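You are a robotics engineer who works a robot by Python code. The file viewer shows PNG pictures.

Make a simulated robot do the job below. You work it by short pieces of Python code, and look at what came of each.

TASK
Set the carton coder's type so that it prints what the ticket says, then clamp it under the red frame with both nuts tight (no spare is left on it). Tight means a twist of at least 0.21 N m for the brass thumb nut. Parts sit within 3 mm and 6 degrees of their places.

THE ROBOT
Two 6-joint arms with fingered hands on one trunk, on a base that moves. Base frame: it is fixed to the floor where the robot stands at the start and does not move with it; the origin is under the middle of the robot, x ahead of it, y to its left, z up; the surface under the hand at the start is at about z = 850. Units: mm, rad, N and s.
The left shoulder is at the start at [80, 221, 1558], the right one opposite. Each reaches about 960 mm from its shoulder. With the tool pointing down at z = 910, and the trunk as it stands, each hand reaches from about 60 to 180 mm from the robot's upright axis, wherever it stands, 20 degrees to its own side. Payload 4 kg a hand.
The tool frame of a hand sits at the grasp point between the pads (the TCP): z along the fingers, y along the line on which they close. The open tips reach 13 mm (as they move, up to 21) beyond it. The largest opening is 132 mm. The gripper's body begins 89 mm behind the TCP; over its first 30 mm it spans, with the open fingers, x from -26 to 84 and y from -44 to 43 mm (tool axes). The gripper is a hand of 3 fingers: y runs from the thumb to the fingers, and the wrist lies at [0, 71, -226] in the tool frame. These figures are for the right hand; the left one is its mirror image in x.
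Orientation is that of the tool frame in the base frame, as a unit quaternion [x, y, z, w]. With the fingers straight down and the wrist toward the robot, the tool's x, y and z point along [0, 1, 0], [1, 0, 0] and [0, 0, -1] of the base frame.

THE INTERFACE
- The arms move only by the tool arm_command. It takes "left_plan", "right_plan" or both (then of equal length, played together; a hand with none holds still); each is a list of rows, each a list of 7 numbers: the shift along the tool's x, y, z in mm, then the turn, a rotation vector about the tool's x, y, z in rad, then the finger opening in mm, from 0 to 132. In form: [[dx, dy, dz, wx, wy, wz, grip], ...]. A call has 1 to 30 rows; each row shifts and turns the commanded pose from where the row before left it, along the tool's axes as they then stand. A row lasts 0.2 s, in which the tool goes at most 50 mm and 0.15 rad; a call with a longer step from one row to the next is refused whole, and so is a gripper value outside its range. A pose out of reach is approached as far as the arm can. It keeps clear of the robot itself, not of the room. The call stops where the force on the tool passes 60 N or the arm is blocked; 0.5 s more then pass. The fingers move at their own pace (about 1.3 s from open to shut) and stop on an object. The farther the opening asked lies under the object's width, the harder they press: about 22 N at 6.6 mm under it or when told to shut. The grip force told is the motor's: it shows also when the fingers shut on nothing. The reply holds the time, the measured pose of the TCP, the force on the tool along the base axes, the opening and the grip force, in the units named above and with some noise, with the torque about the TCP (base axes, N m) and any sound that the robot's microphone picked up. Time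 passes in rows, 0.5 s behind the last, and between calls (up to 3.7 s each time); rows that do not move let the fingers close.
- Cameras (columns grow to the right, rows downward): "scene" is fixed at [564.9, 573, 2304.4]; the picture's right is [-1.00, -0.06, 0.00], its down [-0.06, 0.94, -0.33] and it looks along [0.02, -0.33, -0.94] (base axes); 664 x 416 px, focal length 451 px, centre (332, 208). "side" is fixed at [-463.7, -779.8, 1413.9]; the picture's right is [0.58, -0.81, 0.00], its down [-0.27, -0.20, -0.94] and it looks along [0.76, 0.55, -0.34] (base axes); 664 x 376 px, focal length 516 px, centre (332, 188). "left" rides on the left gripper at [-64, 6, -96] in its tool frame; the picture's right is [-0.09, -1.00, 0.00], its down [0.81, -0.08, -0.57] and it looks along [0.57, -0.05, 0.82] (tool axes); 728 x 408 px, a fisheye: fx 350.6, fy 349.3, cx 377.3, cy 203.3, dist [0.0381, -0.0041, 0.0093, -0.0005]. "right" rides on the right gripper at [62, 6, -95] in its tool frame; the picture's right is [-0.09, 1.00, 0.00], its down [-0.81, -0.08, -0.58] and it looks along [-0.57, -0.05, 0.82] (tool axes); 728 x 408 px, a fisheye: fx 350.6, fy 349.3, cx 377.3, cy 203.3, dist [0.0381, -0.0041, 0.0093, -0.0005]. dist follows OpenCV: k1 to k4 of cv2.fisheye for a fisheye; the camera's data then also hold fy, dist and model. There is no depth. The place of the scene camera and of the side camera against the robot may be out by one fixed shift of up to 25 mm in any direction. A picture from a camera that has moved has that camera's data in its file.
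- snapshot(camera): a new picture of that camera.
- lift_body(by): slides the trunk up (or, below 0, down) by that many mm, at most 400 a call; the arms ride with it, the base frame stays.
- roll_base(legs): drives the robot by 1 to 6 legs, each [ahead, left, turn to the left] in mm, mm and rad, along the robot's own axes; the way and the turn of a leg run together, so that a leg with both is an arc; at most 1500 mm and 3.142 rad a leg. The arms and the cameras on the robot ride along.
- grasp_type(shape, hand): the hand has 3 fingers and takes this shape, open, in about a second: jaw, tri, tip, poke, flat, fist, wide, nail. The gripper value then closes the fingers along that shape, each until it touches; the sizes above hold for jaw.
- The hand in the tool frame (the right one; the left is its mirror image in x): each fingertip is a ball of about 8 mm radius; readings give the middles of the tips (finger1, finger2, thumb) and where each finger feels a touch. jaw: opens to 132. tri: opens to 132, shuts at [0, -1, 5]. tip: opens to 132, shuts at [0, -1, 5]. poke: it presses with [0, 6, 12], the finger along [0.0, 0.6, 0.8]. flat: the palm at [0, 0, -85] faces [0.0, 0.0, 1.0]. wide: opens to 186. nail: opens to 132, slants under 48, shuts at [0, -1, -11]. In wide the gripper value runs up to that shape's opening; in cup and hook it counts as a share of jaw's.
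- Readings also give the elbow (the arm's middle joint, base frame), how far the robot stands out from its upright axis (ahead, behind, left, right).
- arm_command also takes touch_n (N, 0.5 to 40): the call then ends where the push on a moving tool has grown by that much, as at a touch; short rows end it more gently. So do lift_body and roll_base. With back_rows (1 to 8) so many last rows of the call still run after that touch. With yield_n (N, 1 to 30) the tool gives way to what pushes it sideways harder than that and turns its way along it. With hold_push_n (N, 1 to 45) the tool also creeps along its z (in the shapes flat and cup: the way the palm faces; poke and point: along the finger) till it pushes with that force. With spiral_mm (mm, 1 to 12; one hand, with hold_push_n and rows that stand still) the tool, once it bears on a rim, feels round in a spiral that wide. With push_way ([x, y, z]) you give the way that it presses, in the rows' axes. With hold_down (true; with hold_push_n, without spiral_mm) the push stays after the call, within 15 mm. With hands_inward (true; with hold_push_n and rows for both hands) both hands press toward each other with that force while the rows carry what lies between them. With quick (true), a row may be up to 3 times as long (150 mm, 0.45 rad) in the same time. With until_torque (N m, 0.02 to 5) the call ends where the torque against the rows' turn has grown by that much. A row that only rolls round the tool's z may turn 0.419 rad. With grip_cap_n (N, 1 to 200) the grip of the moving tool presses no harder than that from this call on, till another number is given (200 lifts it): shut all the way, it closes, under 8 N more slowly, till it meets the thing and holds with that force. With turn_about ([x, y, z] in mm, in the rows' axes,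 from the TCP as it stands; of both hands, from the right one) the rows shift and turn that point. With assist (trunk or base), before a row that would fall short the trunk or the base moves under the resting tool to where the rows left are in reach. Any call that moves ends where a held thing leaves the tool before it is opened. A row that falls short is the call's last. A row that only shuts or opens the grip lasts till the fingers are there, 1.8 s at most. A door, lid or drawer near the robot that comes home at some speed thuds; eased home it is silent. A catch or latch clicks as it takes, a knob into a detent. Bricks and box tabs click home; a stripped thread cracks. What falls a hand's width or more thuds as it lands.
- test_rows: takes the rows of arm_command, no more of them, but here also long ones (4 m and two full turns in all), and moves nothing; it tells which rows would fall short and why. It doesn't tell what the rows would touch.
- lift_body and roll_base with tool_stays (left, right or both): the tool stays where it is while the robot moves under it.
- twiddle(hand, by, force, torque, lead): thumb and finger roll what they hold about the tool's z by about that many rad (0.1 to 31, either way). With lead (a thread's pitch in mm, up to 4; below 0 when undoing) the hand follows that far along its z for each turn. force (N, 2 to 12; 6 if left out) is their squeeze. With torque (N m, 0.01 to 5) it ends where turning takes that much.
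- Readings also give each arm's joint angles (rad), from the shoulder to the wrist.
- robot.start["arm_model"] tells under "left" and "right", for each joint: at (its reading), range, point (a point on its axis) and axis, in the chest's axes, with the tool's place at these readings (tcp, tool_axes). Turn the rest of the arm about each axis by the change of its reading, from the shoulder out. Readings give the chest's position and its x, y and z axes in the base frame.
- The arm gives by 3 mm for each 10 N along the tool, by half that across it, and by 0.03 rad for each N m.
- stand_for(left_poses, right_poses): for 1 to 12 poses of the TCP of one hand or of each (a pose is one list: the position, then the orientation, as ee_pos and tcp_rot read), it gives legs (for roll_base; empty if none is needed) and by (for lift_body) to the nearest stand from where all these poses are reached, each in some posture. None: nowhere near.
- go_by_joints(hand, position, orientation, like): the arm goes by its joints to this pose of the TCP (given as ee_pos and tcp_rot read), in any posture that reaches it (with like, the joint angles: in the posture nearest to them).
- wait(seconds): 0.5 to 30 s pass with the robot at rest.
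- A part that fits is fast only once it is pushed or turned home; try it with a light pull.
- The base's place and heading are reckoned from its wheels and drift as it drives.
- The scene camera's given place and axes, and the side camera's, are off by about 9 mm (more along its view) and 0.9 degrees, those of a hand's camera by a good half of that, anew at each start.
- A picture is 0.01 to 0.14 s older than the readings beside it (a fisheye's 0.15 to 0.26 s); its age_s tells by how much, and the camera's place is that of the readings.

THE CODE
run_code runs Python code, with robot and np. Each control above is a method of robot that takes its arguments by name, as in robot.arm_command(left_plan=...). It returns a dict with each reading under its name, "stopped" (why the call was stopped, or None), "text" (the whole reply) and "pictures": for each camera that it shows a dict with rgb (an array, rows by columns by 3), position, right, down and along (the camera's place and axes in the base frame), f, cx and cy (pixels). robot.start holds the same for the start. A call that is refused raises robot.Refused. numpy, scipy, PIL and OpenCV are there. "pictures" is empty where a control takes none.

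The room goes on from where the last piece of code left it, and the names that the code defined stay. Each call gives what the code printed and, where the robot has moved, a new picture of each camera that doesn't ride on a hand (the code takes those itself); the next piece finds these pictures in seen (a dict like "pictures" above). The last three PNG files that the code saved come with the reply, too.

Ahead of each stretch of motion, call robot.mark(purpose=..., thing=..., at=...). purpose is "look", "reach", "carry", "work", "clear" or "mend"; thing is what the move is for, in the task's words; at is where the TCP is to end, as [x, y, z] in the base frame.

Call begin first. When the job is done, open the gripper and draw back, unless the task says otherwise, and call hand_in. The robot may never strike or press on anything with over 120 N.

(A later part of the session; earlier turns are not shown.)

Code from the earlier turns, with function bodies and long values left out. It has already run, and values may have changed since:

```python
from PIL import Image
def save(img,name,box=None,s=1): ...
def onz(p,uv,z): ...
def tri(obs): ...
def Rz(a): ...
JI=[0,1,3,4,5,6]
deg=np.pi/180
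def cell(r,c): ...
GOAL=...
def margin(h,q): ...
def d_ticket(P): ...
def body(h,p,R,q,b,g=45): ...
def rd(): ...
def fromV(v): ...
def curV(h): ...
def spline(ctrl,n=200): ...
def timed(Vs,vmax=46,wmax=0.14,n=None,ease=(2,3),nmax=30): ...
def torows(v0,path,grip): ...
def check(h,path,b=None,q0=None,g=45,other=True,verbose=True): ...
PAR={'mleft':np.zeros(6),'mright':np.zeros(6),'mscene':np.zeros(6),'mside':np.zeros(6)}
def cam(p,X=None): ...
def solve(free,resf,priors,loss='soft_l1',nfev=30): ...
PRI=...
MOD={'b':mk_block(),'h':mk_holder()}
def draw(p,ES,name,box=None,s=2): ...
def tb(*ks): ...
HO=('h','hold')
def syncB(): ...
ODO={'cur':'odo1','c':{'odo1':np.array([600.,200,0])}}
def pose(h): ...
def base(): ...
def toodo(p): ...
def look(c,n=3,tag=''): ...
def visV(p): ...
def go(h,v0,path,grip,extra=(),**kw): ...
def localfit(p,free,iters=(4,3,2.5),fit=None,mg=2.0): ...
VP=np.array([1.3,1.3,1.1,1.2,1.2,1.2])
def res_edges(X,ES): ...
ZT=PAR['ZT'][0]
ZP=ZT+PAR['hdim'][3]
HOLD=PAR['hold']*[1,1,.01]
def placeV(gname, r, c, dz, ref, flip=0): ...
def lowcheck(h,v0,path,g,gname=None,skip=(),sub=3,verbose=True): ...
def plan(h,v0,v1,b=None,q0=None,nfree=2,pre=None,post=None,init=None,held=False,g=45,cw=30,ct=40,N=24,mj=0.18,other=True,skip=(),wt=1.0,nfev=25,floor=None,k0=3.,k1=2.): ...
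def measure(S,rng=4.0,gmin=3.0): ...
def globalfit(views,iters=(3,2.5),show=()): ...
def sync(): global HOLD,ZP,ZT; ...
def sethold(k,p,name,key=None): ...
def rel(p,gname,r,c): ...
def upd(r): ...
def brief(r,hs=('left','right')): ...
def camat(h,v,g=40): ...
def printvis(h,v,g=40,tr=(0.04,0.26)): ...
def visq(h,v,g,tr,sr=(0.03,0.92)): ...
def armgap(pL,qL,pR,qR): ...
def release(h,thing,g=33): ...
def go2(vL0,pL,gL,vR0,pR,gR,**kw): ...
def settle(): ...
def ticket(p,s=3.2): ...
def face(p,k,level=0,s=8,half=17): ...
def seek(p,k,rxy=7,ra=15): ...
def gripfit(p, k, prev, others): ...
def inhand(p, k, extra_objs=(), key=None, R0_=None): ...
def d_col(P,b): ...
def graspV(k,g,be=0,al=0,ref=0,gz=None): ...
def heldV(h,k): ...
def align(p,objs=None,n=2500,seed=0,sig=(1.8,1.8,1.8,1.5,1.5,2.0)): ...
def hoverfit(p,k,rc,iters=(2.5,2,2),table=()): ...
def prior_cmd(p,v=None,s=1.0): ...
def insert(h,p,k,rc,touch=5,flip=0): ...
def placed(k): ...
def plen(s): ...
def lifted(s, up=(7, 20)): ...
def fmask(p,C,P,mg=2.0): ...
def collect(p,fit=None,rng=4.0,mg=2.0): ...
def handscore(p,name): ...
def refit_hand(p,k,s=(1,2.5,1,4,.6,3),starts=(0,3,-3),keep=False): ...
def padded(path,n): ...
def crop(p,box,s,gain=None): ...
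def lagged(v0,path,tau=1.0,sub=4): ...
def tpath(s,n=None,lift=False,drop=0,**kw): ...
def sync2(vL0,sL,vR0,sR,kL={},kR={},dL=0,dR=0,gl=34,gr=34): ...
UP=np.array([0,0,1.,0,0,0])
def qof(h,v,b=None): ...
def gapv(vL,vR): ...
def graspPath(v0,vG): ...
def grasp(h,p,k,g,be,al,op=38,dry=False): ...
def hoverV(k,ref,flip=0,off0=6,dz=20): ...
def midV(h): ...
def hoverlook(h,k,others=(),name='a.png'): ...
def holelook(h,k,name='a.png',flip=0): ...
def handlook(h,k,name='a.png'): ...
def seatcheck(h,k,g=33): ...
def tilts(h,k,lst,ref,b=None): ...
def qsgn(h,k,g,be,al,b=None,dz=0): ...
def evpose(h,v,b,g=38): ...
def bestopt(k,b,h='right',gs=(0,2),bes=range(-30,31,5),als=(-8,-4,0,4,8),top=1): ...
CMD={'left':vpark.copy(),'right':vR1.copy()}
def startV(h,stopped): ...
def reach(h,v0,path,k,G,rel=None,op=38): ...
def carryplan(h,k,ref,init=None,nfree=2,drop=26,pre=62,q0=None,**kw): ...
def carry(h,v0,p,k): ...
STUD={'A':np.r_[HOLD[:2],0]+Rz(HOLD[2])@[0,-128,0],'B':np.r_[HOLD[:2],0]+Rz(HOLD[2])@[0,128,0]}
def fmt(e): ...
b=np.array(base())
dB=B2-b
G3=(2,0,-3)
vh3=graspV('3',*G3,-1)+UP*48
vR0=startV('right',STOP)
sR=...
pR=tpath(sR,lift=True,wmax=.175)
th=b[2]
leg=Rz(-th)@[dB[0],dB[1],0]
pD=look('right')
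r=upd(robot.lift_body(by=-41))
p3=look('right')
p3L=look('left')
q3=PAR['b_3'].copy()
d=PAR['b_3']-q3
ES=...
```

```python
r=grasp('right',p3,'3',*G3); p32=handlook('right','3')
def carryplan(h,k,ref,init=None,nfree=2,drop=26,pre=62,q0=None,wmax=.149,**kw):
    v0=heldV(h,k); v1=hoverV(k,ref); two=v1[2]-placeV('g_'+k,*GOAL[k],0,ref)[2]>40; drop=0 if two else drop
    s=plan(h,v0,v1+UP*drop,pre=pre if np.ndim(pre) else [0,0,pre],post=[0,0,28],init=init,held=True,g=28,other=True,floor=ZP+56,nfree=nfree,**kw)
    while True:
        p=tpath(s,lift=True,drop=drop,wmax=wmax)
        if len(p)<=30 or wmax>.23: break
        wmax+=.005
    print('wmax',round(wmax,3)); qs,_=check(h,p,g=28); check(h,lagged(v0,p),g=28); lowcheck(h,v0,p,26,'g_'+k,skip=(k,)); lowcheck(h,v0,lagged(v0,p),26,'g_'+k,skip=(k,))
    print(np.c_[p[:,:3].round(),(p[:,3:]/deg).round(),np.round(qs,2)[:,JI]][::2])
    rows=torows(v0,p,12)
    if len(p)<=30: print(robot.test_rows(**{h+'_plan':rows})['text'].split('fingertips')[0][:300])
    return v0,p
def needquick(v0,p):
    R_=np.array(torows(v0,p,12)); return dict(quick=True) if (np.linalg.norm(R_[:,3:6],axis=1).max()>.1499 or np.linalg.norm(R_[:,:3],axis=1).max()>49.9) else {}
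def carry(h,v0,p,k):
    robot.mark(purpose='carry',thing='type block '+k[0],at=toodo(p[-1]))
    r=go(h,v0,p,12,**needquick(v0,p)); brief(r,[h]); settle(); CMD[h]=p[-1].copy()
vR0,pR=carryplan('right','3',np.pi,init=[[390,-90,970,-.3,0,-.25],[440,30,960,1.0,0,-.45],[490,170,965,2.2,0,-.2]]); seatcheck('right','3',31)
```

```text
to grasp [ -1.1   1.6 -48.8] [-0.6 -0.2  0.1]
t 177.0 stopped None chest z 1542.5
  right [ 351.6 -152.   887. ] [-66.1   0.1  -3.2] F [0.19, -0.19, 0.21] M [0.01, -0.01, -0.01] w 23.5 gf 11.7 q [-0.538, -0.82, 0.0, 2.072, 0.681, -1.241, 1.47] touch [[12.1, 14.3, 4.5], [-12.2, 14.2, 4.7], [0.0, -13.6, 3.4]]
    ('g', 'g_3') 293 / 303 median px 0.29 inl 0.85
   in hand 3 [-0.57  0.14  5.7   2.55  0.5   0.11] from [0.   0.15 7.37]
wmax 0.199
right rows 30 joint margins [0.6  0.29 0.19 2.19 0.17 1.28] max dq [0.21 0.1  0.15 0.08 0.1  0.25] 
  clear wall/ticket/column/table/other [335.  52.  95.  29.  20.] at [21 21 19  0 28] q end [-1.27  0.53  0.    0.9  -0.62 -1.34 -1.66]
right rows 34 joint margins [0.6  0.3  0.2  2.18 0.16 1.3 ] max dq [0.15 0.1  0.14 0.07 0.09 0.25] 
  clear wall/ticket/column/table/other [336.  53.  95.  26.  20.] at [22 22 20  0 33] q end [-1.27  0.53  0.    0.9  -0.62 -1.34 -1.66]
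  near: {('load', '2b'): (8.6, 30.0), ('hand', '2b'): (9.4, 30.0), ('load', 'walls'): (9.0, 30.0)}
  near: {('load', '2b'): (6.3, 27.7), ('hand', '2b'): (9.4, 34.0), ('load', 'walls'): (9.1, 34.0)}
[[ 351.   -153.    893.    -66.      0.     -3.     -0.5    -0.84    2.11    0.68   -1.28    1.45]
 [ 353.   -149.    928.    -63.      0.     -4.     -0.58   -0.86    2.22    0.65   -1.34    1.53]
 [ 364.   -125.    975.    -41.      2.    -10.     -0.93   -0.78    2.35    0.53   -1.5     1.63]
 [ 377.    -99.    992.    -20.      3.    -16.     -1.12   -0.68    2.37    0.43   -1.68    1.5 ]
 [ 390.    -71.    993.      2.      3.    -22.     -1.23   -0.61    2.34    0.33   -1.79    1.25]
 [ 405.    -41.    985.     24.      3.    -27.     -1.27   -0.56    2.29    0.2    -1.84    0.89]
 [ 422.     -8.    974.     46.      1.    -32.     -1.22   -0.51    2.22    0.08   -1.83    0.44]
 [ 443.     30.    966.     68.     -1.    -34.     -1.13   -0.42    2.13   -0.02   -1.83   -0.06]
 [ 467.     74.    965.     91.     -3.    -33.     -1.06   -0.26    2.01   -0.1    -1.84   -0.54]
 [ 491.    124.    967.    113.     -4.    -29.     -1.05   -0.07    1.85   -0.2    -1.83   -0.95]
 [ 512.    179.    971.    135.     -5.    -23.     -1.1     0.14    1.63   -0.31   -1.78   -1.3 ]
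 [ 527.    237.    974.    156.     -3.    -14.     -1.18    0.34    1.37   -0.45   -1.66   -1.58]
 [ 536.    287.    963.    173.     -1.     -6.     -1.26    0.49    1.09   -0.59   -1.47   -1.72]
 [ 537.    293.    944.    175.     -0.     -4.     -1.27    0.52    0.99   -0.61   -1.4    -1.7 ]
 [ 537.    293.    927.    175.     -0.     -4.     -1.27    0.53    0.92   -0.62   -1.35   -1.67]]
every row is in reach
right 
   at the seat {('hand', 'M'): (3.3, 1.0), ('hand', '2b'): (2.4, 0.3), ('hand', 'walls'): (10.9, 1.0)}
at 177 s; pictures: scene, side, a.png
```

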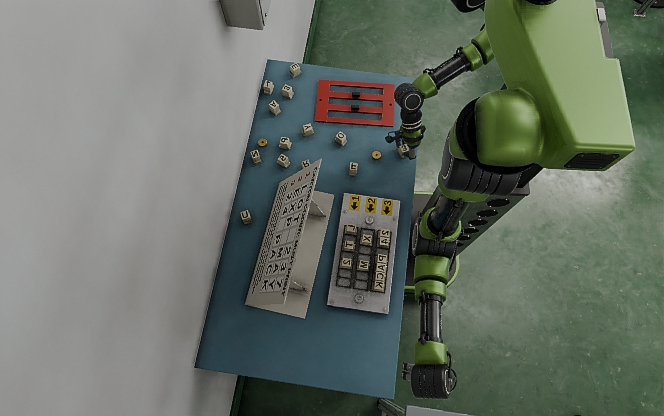

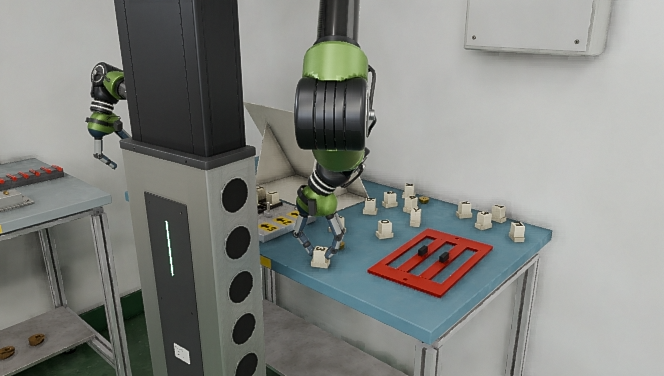

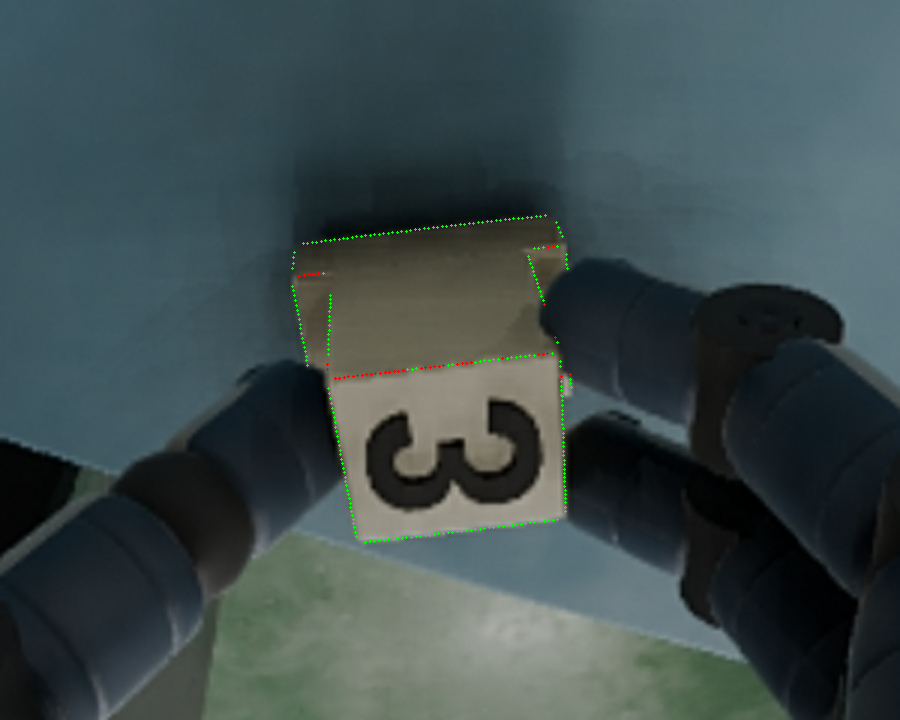

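```python
vLp=curV('left'); print(vLp.round(2), rd()['left_elbow'] if 'left_elbow' in rd() else [k for k in rd() if 'elbow' in k])
tests={'16':np.r_[cell(1,6)+[0,0,38],HOLD[2]+np.pi,0,-3*deg],'17':np.r_[cell(1,7)+[0,0,36],HOLD[2]+np.pi,-12*deg,0],'26g0':np.r_[cell(2,6)+[0,0,38],HOLD[2],0,0],'27':np.r_[cell(2,7)+[0,0,38],HOLD[2]+np.pi,0,0],'23':np.r_[cell(2,3)+[0,0,38],HOLD[2]+np.pi,0,0],'21':np.r_[cell(2,1)+[0,0,38],HOLD[2]+np.pi,0,0],'24':np.r_[cell(2,4)+[0,0,45],HOLD[2]+np.pi,0,0],'A':np.r_[STUD['A'][:2],ZP+30,HOLD[2]+np.pi,0,0]}
for vL in (vLp,vLp+[0,60,0,0,0,0],vLp+[0,100,20,0,0,0]):
    print(vL[:3].round(),{k:(gapv(vL,v),gapv(vL,v+UP*45)) for k,v in tests.items()})
qL=qof('left',vLp); v=tests['27']; qR=qof('right',v); P,r=body('left',*fromV(vLp),qL,base(),40); Q,s=body('right',*fromV(v),qR,base(),40); D=np.linalg.norm(P[:,None]-Q[None],axis=2)-r[:,None]-s[None]; i,j=np.unravel_index(D.argmin(),D.shape); print(P[i].round(),r[i],Q[j].round(),s[j],i,j)
```

```text
[329.66 565.34 975.9   -0.08  -0.09  -0.26] [318.4, 242.7, 1169.2]
[330. 565. 976.] {'16': (np.float64(16.0), np.float64(16.0)), '17': (np.float64(10.0), np.float64(7.0)), '26g0': (np.float64(78.0), np.float64(68.0)), '27': (np.float64(-41.0), np.float64(-38.0)), '23': (np.float64(-32.0), np.float64(-49.0)), '21': (np.float64(-2.0), np.float64(-13.0)), '24': (np.float64(-40.0), np.float64(-51.0)), 'A': (np.float64(37.0), np.float64(25.0))}
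[330. 625. 976.] {'16': (np.float64(26.0), np.float64(16.0)), '17': (np.float64(22.0), np.float64(6.0)), '26g0': (np.float64(96.0), np.float64(71.0)), '27': (np.float64(-30.0), np.float64(-40.0)), '23': (np.float64(7.0), np.float64(-9.0)), '21': (np.float64(52.0), np.float64(40.0)), '24': (np.float64(-14.0), np.float64(-30.0)), 'A': (np.float64(93.0), np.float64(82.0))}
[330. 665. 996.] {'16': (np.float64(39.0), np.float64(24.0)), '17': (np.float64(41.0), np.float64(22.0)), '26g0': (np.float64(102.0), np.float64(86.0)), '27': (np.float64(-14.0), np.float64(-42.0)), '23': (np.float64(46.0), np.float64(30.0)), '21': (np.float64(93.0), np.float64(81.0)), '24': (np.float64(21.0), np.float64(4.0)), 'A': (np.float64(135.0), np.float64(123.0))}
[ 341.  242. 1165.] 60.0 [ 400.  238. 1156.] 40.0 49 41
at 177 s; pictures: none, as the robot has not moved
```

```python
b=base(); RB=[]
for k,v in tests.items():
    for dz in (0,45):
        w=v+UP*dz; RB.append(body('right',*fromV(w),qof('right',w),b,40))
Qa=np.vstack([x[0] for x in RB]); sa=np.concatenate([x[1] for x in RB])
res=[]
for x in (330,290,250,210):
  for y in (620,660,700,740):
    for z in (990,1030,1070):
      for be in (-5,-20,-35,10,25):
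        v=np.array([x,y,z,vLp[3],be*deg,vLp[5]]); q=qof('left',v,b)
        if q is None: continue
        m=margin('left',q).min()
        if m<0.12: continue
        P,r=body('left',*fromV(v),q,b,32); g=(np.linalg.norm(P[:,None]-Qa[None],axis=2)-r[:,None]-sa[None]).min()
        res.append((round(float(np.linalg.norm(v[:3]-vLp[:3])+abs(be+5)*3)),x,y,z,be,round(float(g)),round(float(m),2),q.round(2)[JI].tolist()))
for thr in (20,35,50,65):
    print(thr); [print('   ',x) for x in sorted([x for x in res if x[5]>=thr])[:3]]
```

```text
20
    (180, 290, 740, 990, -5, 24, 0.27, [1.59, 0.49, 1.18, -0.46, -1.69, -1.75])
    (180, 330, 700, 990, -20, 39, 0.12, [1.52, 0.56, 1.02, -0.48, -1.89, -1.76])
    (186, 290, 700, 990, -20, 46, 0.15, [1.59, 0.56, 1.03, -0.5, -1.85, -1.83])
35
    (180, 330, 700, 990, -20, 39, 0.12, [1.52, 0.56, 1.02, -0.48, -1.89, -1.76])
    (186, 290, 700, 990, -20, 46, 0.15, [1.59, 0.56, 1.03, -0.5, -1.85, -1.83])
    (192, 250, 740, 990, -5, 35, 0.2, [1.67, 0.5, 1.17, -0.46, -1.66, -1.81])
50
    (202, 250, 700, 990, -20, 56, 0.19, [1.65, 0.57, 1.01, -0.51, -1.82, -1.89])
    (212, 210, 740, 990, -5, 50, 0.13, [1.74, 0.52, 1.14, -0.45, -1.62, -1.87])
    (219, 210, 740, 1030, -5, 51, 0.13, [1.74, 0.52, 1.25, -0.46, -1.72, -1.92])
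65
    (220, 330, 740, 990, -20, 97, 0.24, [1.52, 0.73, 0.72, -0.47, -1.77, -1.7])
    (225, 290, 740, 990, -20, 105, 0.27, [1.58, 0.73, 0.73, -0.48, -1.74, -1.76])
    (226, 210, 700, 990, -20, 71, 0.14, [1.72, 0.59, 0.98, -0.53, -1.77, -1.94])
at 177 s; pictures: none, as the robot has not moved
```

```python
save(seen['side']['rgb'],'a.png',box=(0,130,170,260),s=8); save(crop(p3L,(360,160,728,408),4),'b.png')
```

```text
at 177 s; pictures: a.png, b.png
```

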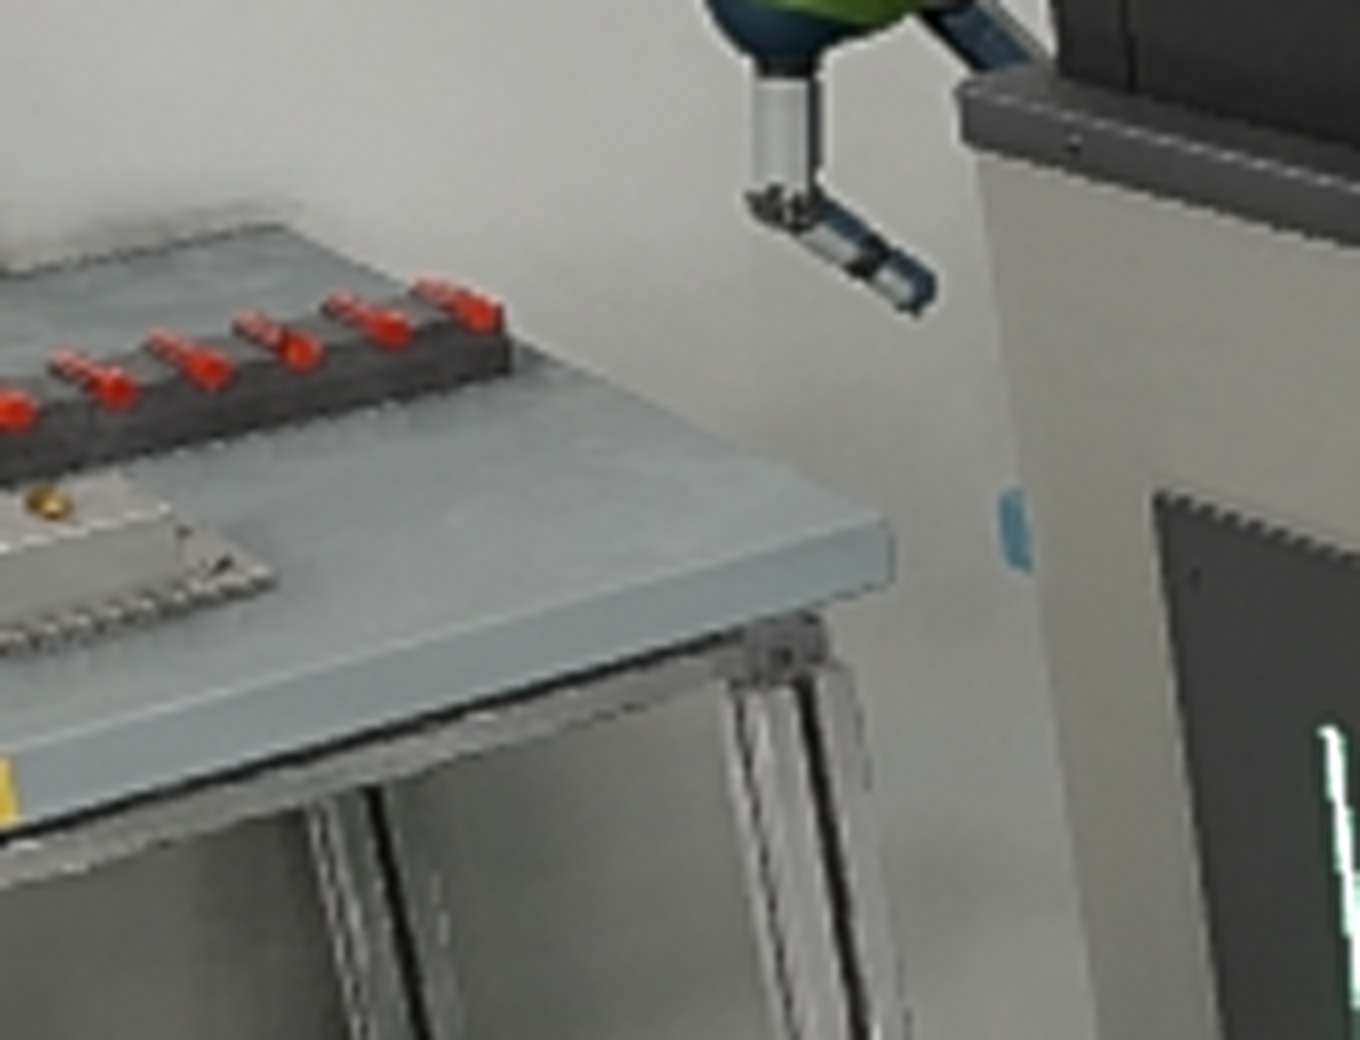

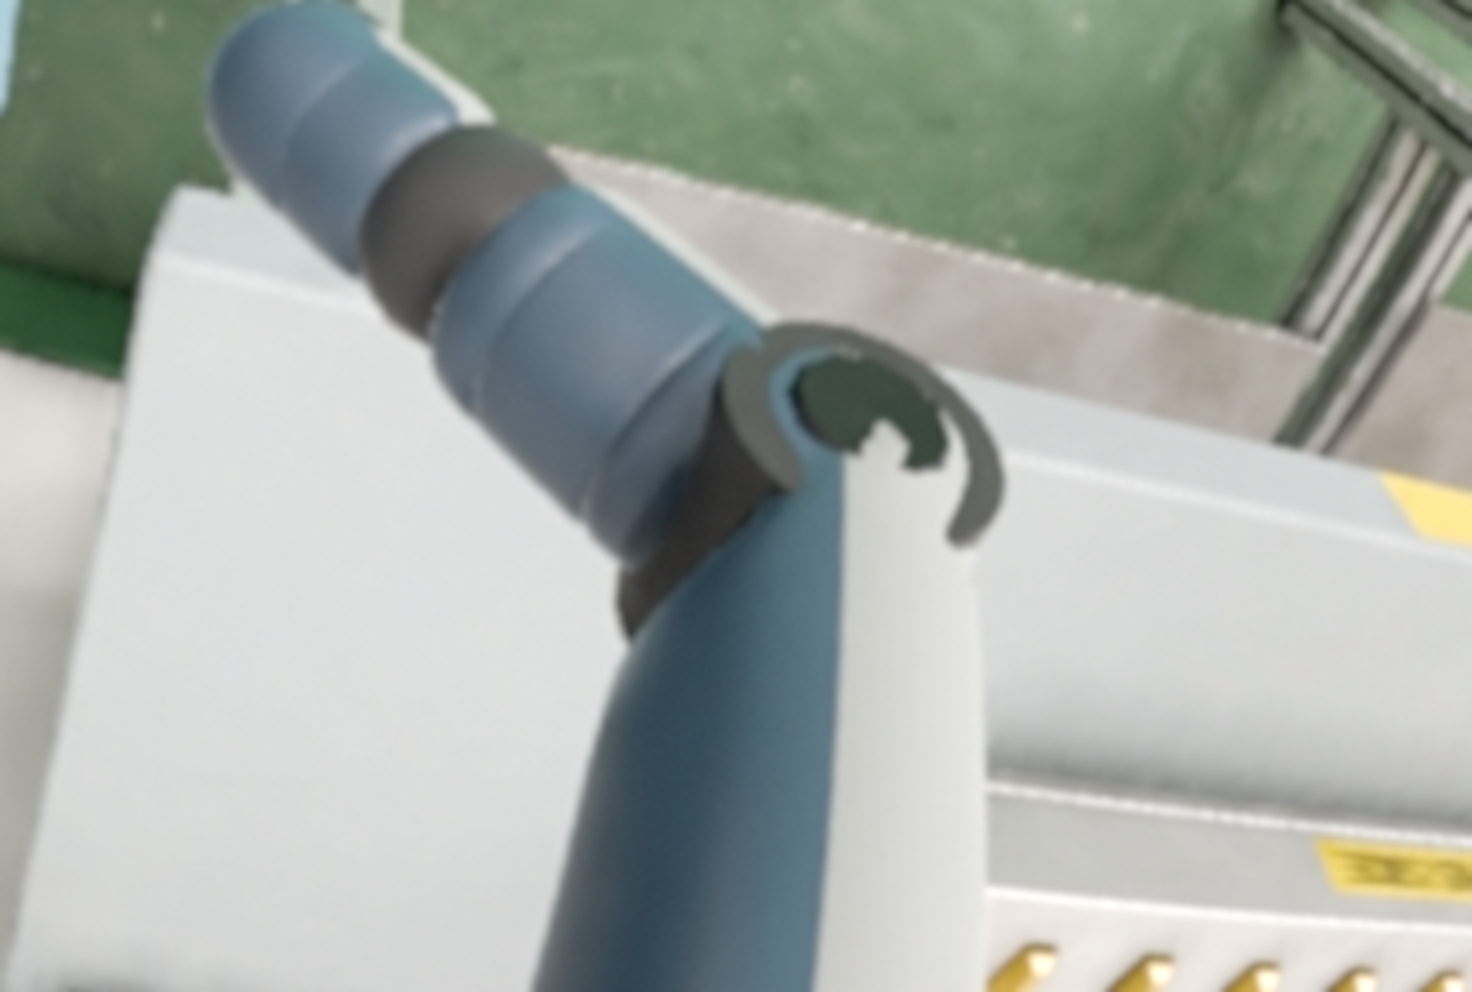

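```python
vL2=np.array([285,735,1000,vLp[3],-19*deg,vLp[5]]); pL=padded(timed(spline(np.array([vLp,(vLp+vL2)/2,vL2])),vmax=20),len(pR))
qL,_=check('left',pL,g=32,other=False); qR,_=check('right',pR,g=28,other=False); print(armgap(pL,qL,pR,qR))
print(robot.test_rows(left_plan=torows(vLp,pL,31),right_plan=torows(vR0,pR,12))['text'][:60])
robot.mark(purpose='carry',thing='type block 3',at=toodo(pR[-1]))
r=go2(vLp,pL,31,vR0,pR,12,**needquick(vR0,pR)); brief(r,['left','right']); settle(); CMD={'left':vL2,'right':pR[-1].copy()}
p33=holelook('right','3','a.png'); seatcheck('right','3',31)
```

```text
left rows 30 joint margins [0.27 1.18 0.78 2.37 0.12 1.18] max dq [0.01 0.08 0.12 0.   0.02 0.02] 
  clear wall/ticket/column/table/other [534. 256. 137. 108. 999.] at [0 0 0 0 0] q end [ 1.59  0.68  0.    0.86 -0.49 -1.79 -1.8 ]
right rows 30 joint margins [0.6  0.29 0.19 2.19 0.17 1.28] max dq [0.21 0.1  0.15 0.08 0.1  0.25] 
  clear wall/ticket/column/table/other [335.  52.  95.  29. 999.] at [21 21 19  0  0] q end [-1.27  0.53  0.    0.9  -0.62 -1.34 -1.66]
138.0
every row is in reach
left fingertips at the last pose, as n
t 183.8 stopped None chest z 1543.2
  left [285.9 735.4 999.7] [ -4.8 -19.  -14.6] F [0.3, -0.6, 0.0] M [0.0, 0.01, 0.03] w 32.4 gf 0.0 q [1.592, 0.679, 0.0, 0.859, -0.485, -1.787, -1.799] touch None
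  right [536.1 295.  925.4] [174.7  -0.4  -4.6] F [0.9, 0.6, -1.2] M [0.0, -0.04, 0.0] w 22.4 gf 12.1 q [-1.269, 0.538, 0.0, 0.899, -0.621, -1.333, -1.655] touch [[11.7, 12.6, 3.6], [-11.1, 12.4, 5.2], [-0.8, -14.2, 3.8]]
    right reading - commanded [-0.5  2.   1.3] [ 0.1 -0.2 -0.1]
   align (array([ 0.3,  0.5, -3.1,  0.4, -0.7,  0.4]), 14.6)
   ['hold 110/237 0.22', 'b_M 122/124 0.29', 'b_K 68/68 0.26', 'b_P2 62/65 0.29', 'b_C 82/93 0.27', 'b_2b 123/134 0.36', 'b_A2 94/107 0.29', 'g_3 292/301 0.42']
   view [ 0.1  0.4 -3.1  1.8 -0.4  0.3] hand [-0.74 -0.52  6.05 -0.2   0.28  0.6 ] block vs pocket (array([-0.52,  8.85, 18.41]), array([ 0.5 ,  1.71, -0.15]))
   at the seat {('hand', 'M'): (2.3, 1.0), ('hand', '2b'): (2.8, 1.0), ('hand', 'walls'): (11.9, 1.0)}
at 184 s; pictures: scene, side, a.png
```

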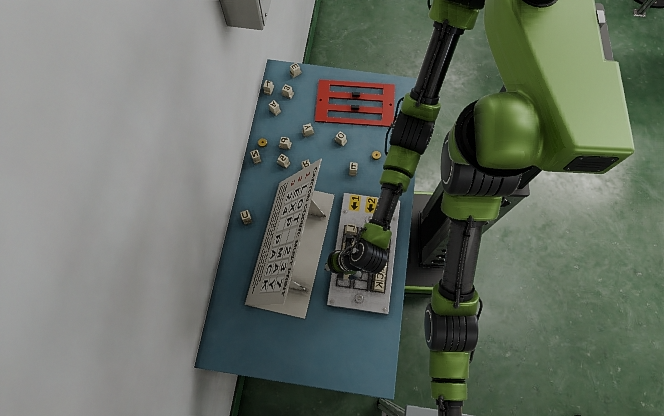

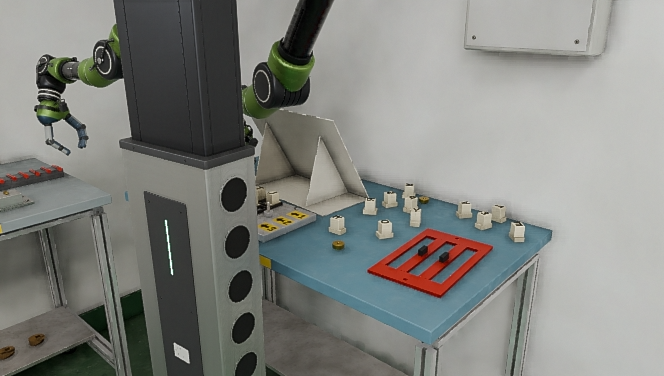

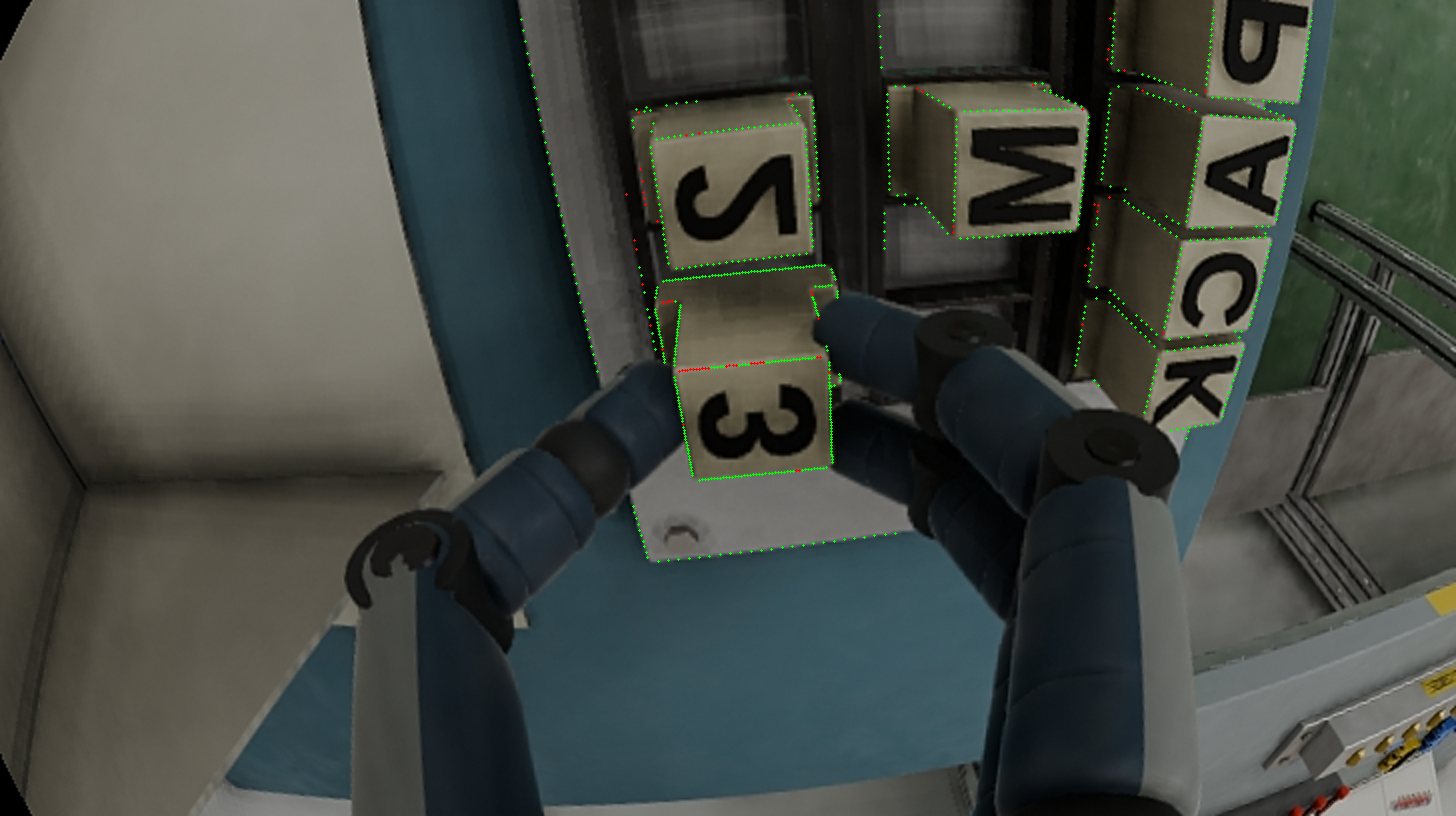

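```python
p34=insert('right',p33,'3',(1,6)); STOP=bool(rd()['stopped']); save(crop(p34,(150,0,600,330),3),'b.png'); placed('3')
tilts('right','7',[(2,-10,0),(2,-15,0),(2,-20,0),(2,-25,0),(2,-20,-5),(2,-20,5),(2,-15,5),(2,-25,5)],np.pi/2)
```

```text
correction [-1.36 -8.44 -4.39] [0.16 0.51 1.7 ]
t 186.4 stopped None chest z 1543.2
  right [535.7 285.7 906.4] [174.7   0.1  -2.9] F [-0.3, 2.5, 0.9] M [0.04, 0.01, -0.01] w 22.6 gf 11.8 q [-1.278, 0.529, 0.0, 0.853, -0.66, -1.3, -1.613] touch [[12.3, 12.8, 4.1], [-12.2, 13.0, 4.8], [0.4, -14.5, 3.8]]
   after: z reading over seat 1.9 block vs pocket (array([0.43, 0.39, 0.79]), array([-0.14, -0.28, -0.11])) px 0.45
2 -10 0 yaw 76.0 [(0.64, 4, 7, 229), (0.52, 4, 7, 230), (0.57, 0, 339, 68), (0.57, 0, 339, 91)] {} {'3': 3.0}
2 -15 0 yaw 76.0 [(0.69, 4, 7, 231), (0.57, 4, 7, 232), (0.58, 0, 339, 67), (0.58, 0, 339, 92)] {} {'3': 3.3}
2 -20 0 yaw 76.0 [(0.75, 4, 7, 230), (0.63, 4, 7, 231), (0.58, 0, 339, 67), (0.58, 0, 339, 93)] {} {'3': 3.7}
2 -25 0 yaw 76.0 [(0.81, 4, 8, 230), (0.69, 4, 8, 231), (0.59, 0, 339, 66), (0.59, 0, 339, 93)] {} {'3': 4.1, 'walls': 5.2}
2 -20 -5 yaw 76.0 [(0.79, 4, 8, 240), (0.67, 4, 8, 242), (0.62, 0, 336, 65), (0.62, 0, 336, 83)] {} {'3': 3.7}
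2 -20 5 yaw 76.0 [(0.7, 4, 7, 219), (0.59, 4, 7, 221), (0.54, 0, 344, 67), (0.54, 0, 344, 102)] {} {'3': 3.6, 'walls': 3.9}
2 -15 5 yaw 76.0 [(0.65, 4, 7, 220), (0.54, 4, 7, 222), (0.54, 0, 344, 68), (0.54, 0, 344, 101)] {} {'3': 3.1, 'walls': 5.6}
2 -25 5 yaw 76.0 [(0.75, 4, 7, 219), (0.65, 4, 7, 220), (0.55, 0, 344, 67), (0.55, 0, 344, 103)] {} {'3': 4.2, 'walls': 2.3}
at 186 s; pictures: scene, side, b.png
```

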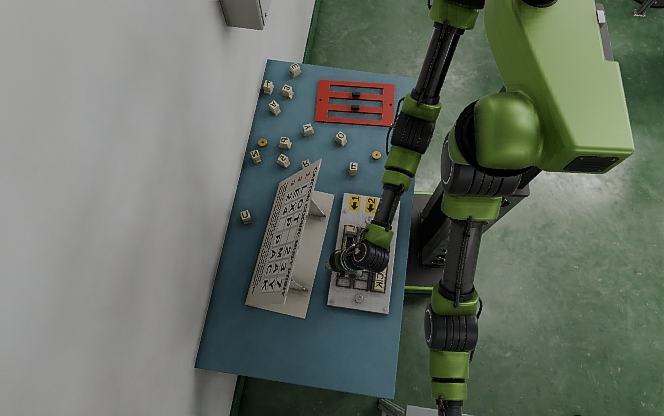

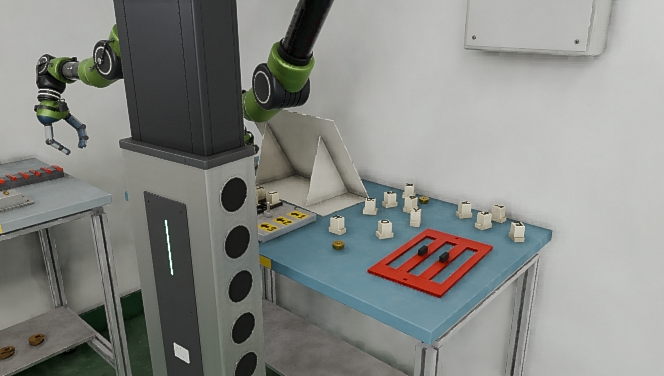

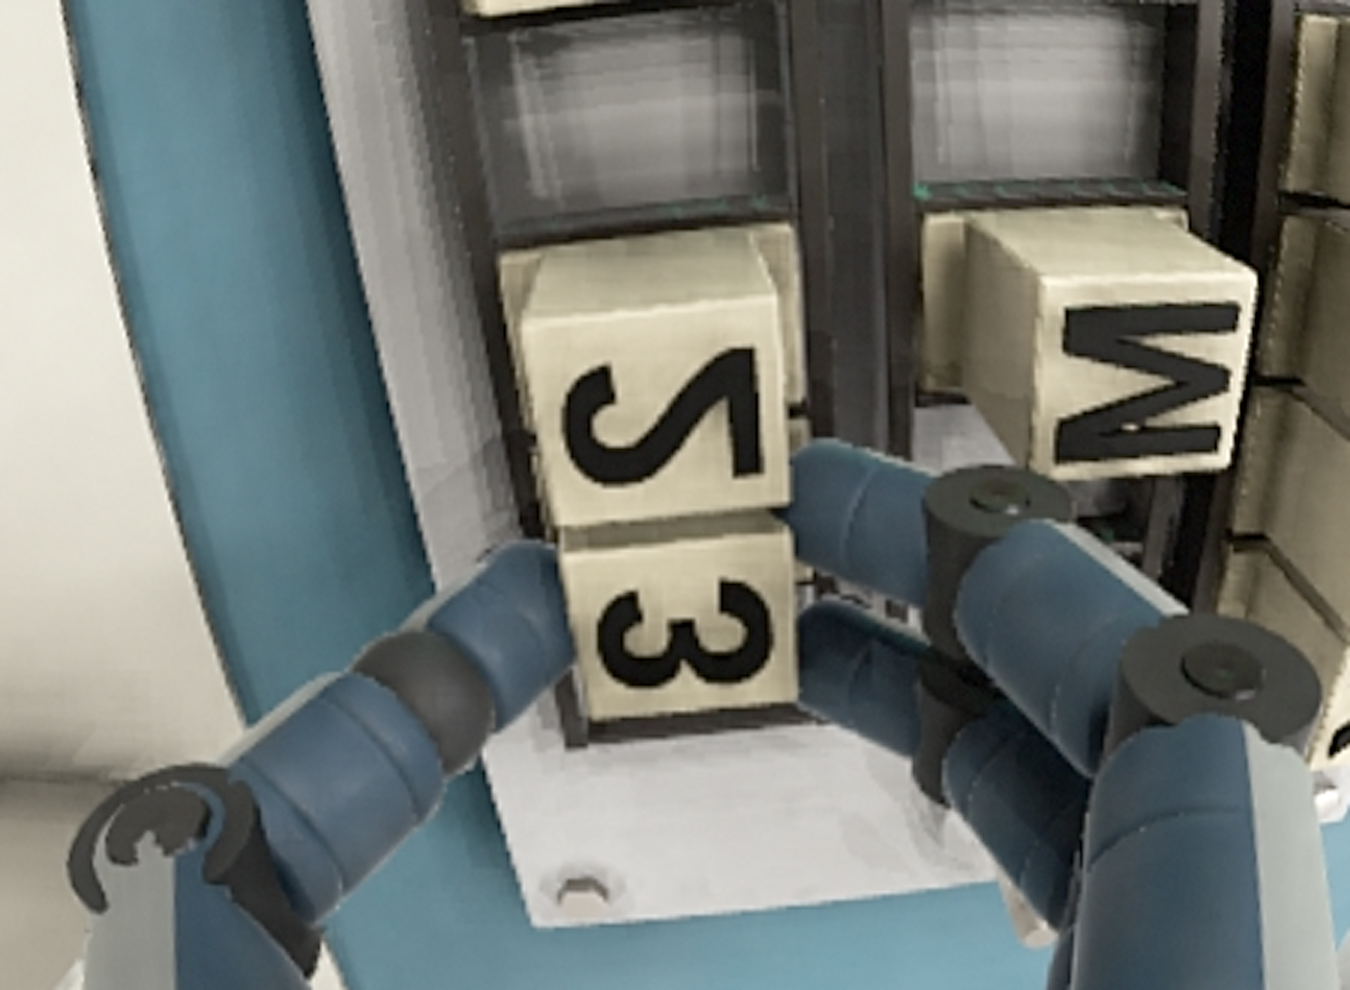

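```python
def reachplan(h,k,G,ref,init=None,off=(0,0,46),wmax=.149,nfree=2,post=(0,0,12),**kw):
    v0=startV(h,STOP); vh=graspV(k,*G,ref)+np.r_[off,0,0,0]
    s=plan(h,v0,vh,pre=[0,0,45],post=list(post),init=init,held=False,g=36,other=True,floor=ZP+52,nfree=nfree,**kw)
    while True:
        p=tpath(s,lift=True,wmax=wmax)
        if len(p)<=30 or wmax>.23: break
        wmax+=.005
    print('wmax',round(wmax,3)); qs,_=check(h,p,g=38); check(h,lagged(v0,p),g=38); lowcheck(h,v0,p,31); lowcheck(h,v0,lagged(v0,p),31)
    print(np.c_[p[:,:3].round(),(p[:,3:]/deg).round(),np.round(qs,2)[:,JI]][::2])
    print(robot.test_rows(**{h+'_plan':torows(v0,p,36)})['text'].split('fingertips')[0][:300]); return v0,p
def reach(h,v0,path,k,G,rel=None,op=38):
    if rel: release(h,'type block '+rel[0],31)
    robot.mark(purpose='reach',thing='type block '+k[0],at=toodo(graspV(k,*G)))
    r=go(h,v0,path,np.r_[31,31,31,np.full(len(path)-3,op)],**needquick(v0,path)); brief(r,[h]); settle(); CMD[h]=path[-1].copy()
G7=(2,-17,0)
vR0,pR=reachplan('right','7',G7,np.pi/2,init=[[530,100,950,2.7,0,-.05],[580,-120,945,2.1,-.1,0],[730,-320,945,1.6,-.25,0]],off=(-16,0,46),post=(-10,0,10))
```

```text
wmax 0.149
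right rows 21 joint margins [0.59 0.87 0.64 2.13 0.31 1.33] max dq [0.15 0.14 0.24 0.02 0.11 0.06] 
  clear wall/ticket/column/table/other [ 24.  37.  85.  46. 152.] at [20  8  4  0  1] q end [ 0.14  0.23  0.    1.34 -0.74 -1.42 -1.3 ]
right rows 25 joint margins [0.59 0.87 0.64 2.13 0.31 1.34] max dq [0.15 0.11 0.18 0.02 0.08 0.06] 
  clear wall/ticket/column/table/other [ 24.  36.  85.  42. 155.] at [24  9  5  0  2] q end [ 0.14  0.23  0.    1.34 -0.74 -1.42 -1.3 ]
  near: {('hand', 'M'): (1.5, 0.0), ('hand', '3'): (2.4, 0.0), ('hand', '2b'): (2.8, 1.0), ('hand', 'walls'): (10.4, 0.0)}
  near: {('hand', 'M'): (1.5, 0.0), ('hand', '3'): (2.4, 0.0), ('hand', '2b'): (2.8, 1.7), ('hand', 'walls'): (10.4, 0.0)}
[[ 535.    287.    910.    175.     -0.     -3.     -1.28    0.51    0.9    -0.65   -1.32   -1.63]
 [ 534.    270.    936.    173.     -1.     -3.     -1.28    0.43    1.1    -0.64   -1.43   -1.67]
 [ 531.    181.    954.    162.     -3.     -1.     -1.24    0.17    1.51   -0.67   -1.61   -1.61]
 [ 538.     91.    954.    149.     -6.     -0.     -1.17   -0.03    1.75   -0.71   -1.69   -1.5 ]
 [ 559.      3.    946.    136.     -8.      1.     -1.01   -0.19    1.88   -0.72   -1.69   -1.4 ]
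 [ 595.    -80.    938.    124.    -10.      1.     -0.76   -0.28    1.93   -0.73   -1.62   -1.38]
 [ 643.   -157.    936.    112.    -12.      1.     -0.47   -0.26    1.91   -0.72   -1.53   -1.42]
 [ 698.   -230.    938.    101.    -13.      0.     -0.2    -0.17    1.83   -0.71   -1.48   -1.47]
 [ 755.   -301.    941.     89.    -15.      0.     -0.01   -0.01    1.68   -0.71   -1.46   -1.45]
 [ 806.   -362.    940.     80.    -16.      0.      0.11    0.15    1.47   -0.72   -1.44   -1.37]
 [ 831.   -383.    932.     76.    -17.      0.      0.14    0.23    1.34   -0.74   -1.42   -1.3 ]]
every row is in reach
right
at 186 s; pictures: scene, side
```

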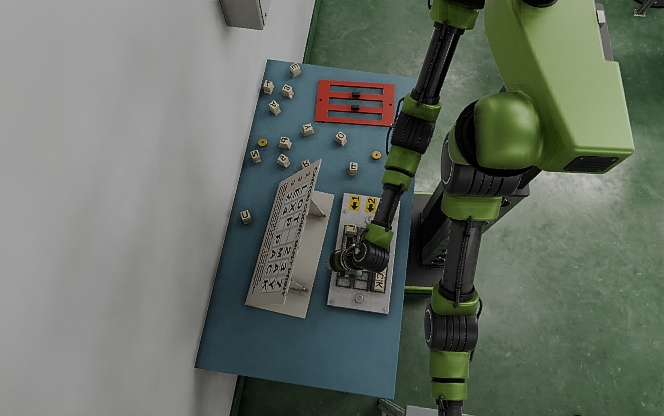

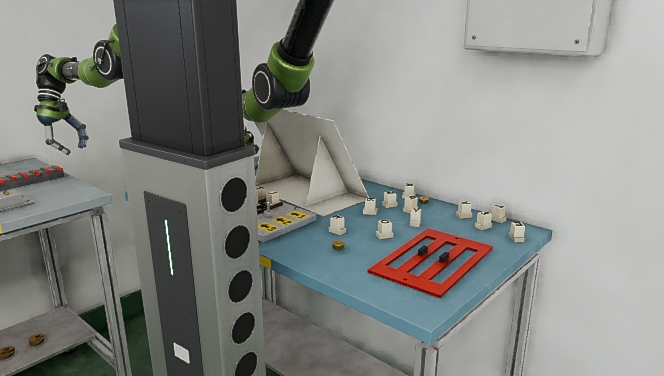

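```python
Sd=look('side') if False else None
print(tri([(seen['side'],(466,47)),(seen['scene'],(263,28))]))
_dt0=d_ticket
def d_cab(P):
    x=(795+0.0933*(P[:,1]+287))-P[:,0]; dy=np.maximum(P[:,1]+275,-620-P[:,1]); dz=1295-P[:,2]
    return np.linalg.norm(np.maximum(np.c_[x,dy,dz],0),axis=1)
def d_ticket(P): return np.minimum(_dt0(P),d_cab(P))
qs,_=check('right',pR,g=38)
print(min((d_cab(body('right',*fromV(v),q,base(),38)[0])-body('right',*fromV(v),q,base(),38)[1]).min() for v,q in zip(pR,qs)))
```

```text
(array([ 805.9, -276.8, 1314.9]), [array([ 0.7, -0.5]), array([0.2, 0.8])])
right rows 21 joint margins [0.59 0.87 0.64 2.13 0.31 1.33] max dq [0.15 0.14 0.24 0.02 0.11 0.06] 
  clear wall/ticket/column/table/other [ 24.  37.  85.  46. 152.] at [20  8  4  0  1] q end [ 0.14  0.23  0.    1.34 -0.74 -1.42 -1.3 ]
88.42595256782099
at 186 s; pictures: none, as the robot has not moved
```

```python
reach('right',vR0,pR,'7',G7,rel='3')
p7=hoverlook('right','7',('A1',),'a.png'); Image.fromarray(np.hstack([face(p7,'7',s=12),face(p7,'A1',s=12)])).save('b.png'); grasp('right',p7,'7',*G7,dry=True)
```

```text
t 192.3 stopped None chest z 1542.6
  right [ 830.8 -384.6  938.7] [ 76.2 -17.    0.2] F [0.0, 0.1, 0.1] M [-0.01, 0.02, 0.0] w 38.2 gf 0.1 q [0.133, 0.234, 0.0, 1.353, -0.737, -1.429, -1.302] touch None
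    right reading - commanded [ 0.5 -1.2  7.2] [ 0.1 -0.2  0.2]
   7 score 0.56 shift [-2. -2.  0.]
   A1 score 0.69 shift [-2. -2.  0.]
    ('b', 'b_7', 0) 120 / 122 median px 0.26 inl 0.96
    ('b', 'b_A1', 0) 105 / 109 median px 0.16 inl 0.77
   7 [ 845.6 -385.  -181.1] view [-0.3 -1.5  0.3  0.2 -0.1  0.2]
   to grasp [ 13.2  -0.7 -52.4] [-0.1  0.1 -0.2]
right rows 5 joint margins [1.73 1.4  1.08 2.1  0.59 1.71] max dq [0.   0.02 0.08 0.01 0.04 0.04] 
  clear wall/ticket/column/table/other [ 10.  93. 154.  19. 402.] at [2 0 0 4 0] q end [ 0.13  0.3   0.    1.11 -0.76 -1.3  -1.19]
  near: {('hand', '7'): (5.3, 5.0)}
at 193 s; pictures: scene, side, a.png, b.png
```

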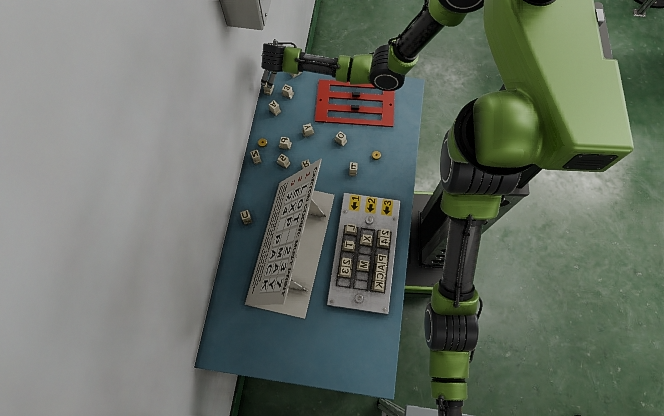

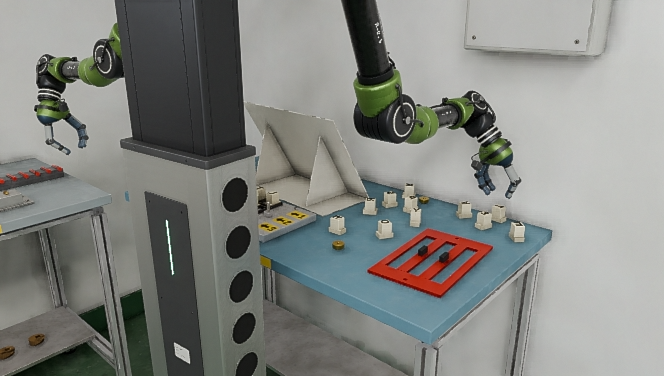

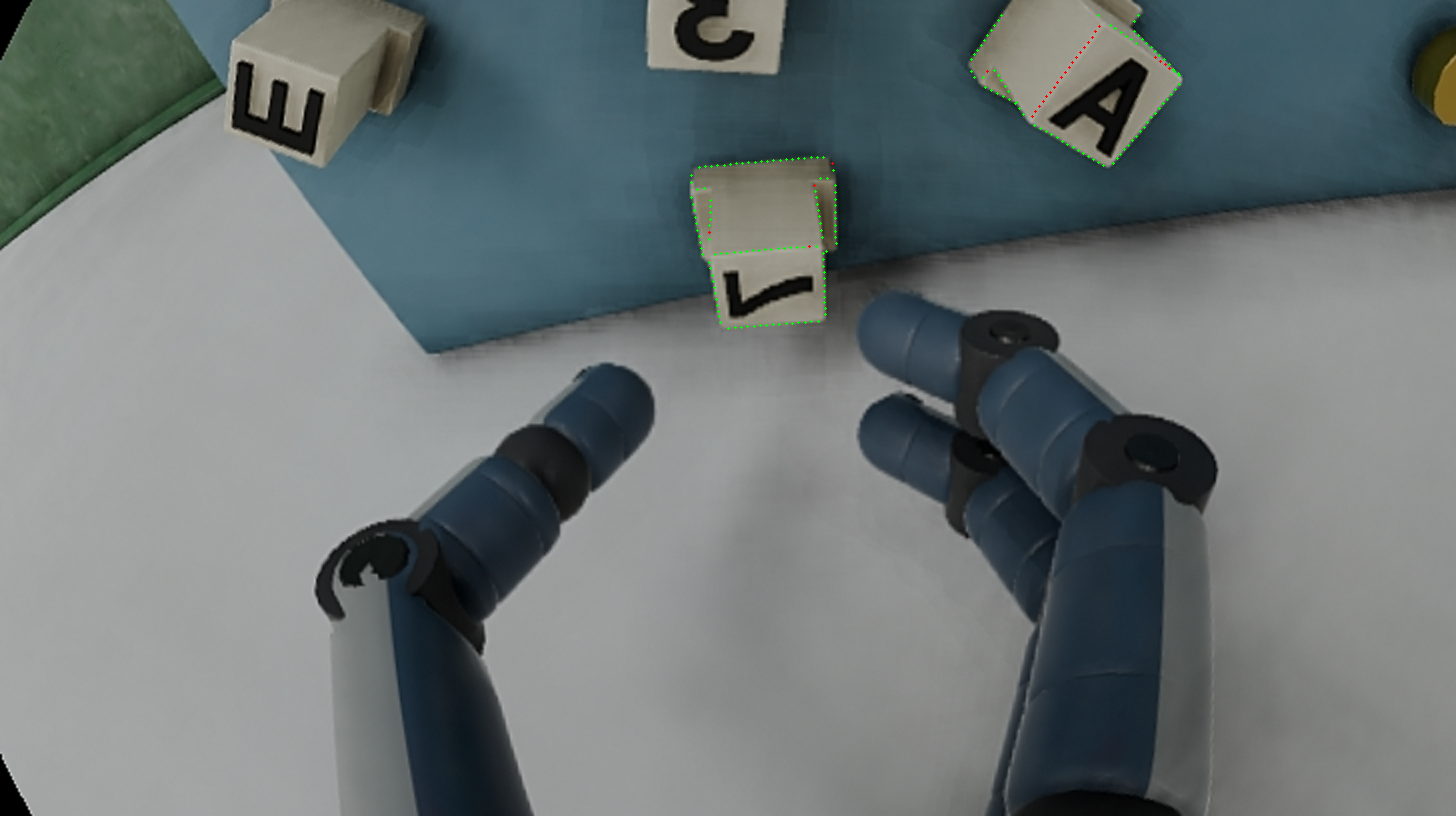

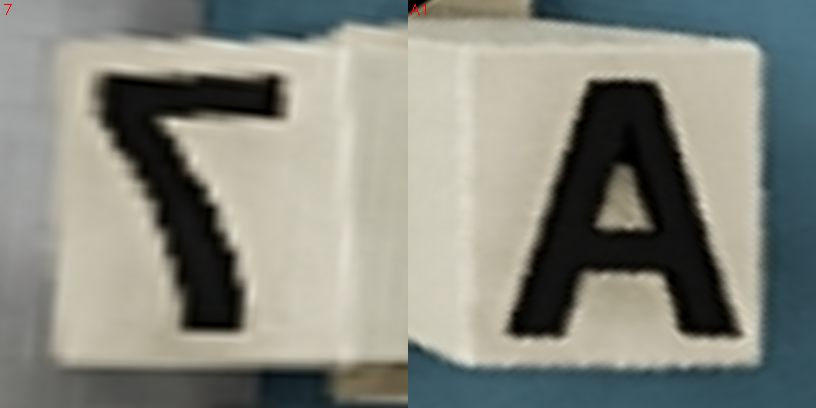

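```python
seek(p7,'E'); p7['objs']=tb('7','A1','E'); PRI[p7['id']]=(PAR[p7['id']].copy(),np.array([1,1,4,1.5,1.5,1.5]))
ES,sd=localfit(p7,['b_7','b_A1','b_E',p7['id']]); print(PAR[p7['id']].round(1),sd[p7['id']].round(1),PAR['b_7'],visV(p7)); syncB()
C=cam(p7)
for uv in [(215,176),(330,152),(500,122),(700,96.5)]:
    X=onz(C,np.array(uv,float),ZT); print(X.round(1),'model wall x',round(915+.0933*X[1],1))
grasp('right',p7,'7',*G7,dry=True)
```

```text
E score 0.62 shift [-2. -2.  0.]
    ('b', 'b_7', 0) 120 / 122 median px 0.26 inl 0.98
    ('b', 'b_A1', 0) 105 / 109 median px 0.17 inl 0.77
    ('b', 'b_E', 0) 123 / 123 median px 0.25 inl 0.94
[-0.3 -1.5  0.6 -0.8  0.3  0.2] [0.9 0.9 0.3 0.7 1.  1.5] [ 845.70901274 -385.16956164 -181.0133098 ] [ 831.04745371 -384.22721699  938.40577331    1.33346275   -0.29736607    0.00695733]
[ 864.2 -521.4  850.5] model wall x 866.4
[ 874.1 -430.7  850.5] model wall x 874.8
[ 884.7 -320.2  850.5] model wall x 885.1
[ 898.5 -161.5  850.5] model wall x 899.9
   to grasp [ 13.3  -0.9 -52.7] [-0.1  0.  -0.4]
right rows 5 joint margins [1.73 1.4  1.08 2.1  0.59 1.71] max dq [0.   0.02 0.08 0.01 0.04 0.04] 
  clear wall/ticket/column/table/other [ 10.  93. 154.  19. 402.] at [2 0 0 4 0] q end [ 0.13  0.3   0.    1.11 -0.76 -1.3  -1.19]
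  near: {('hand', '7'): (5.3, 5.0)}
at 193 s; pictures: none, as the robot has not moved
```

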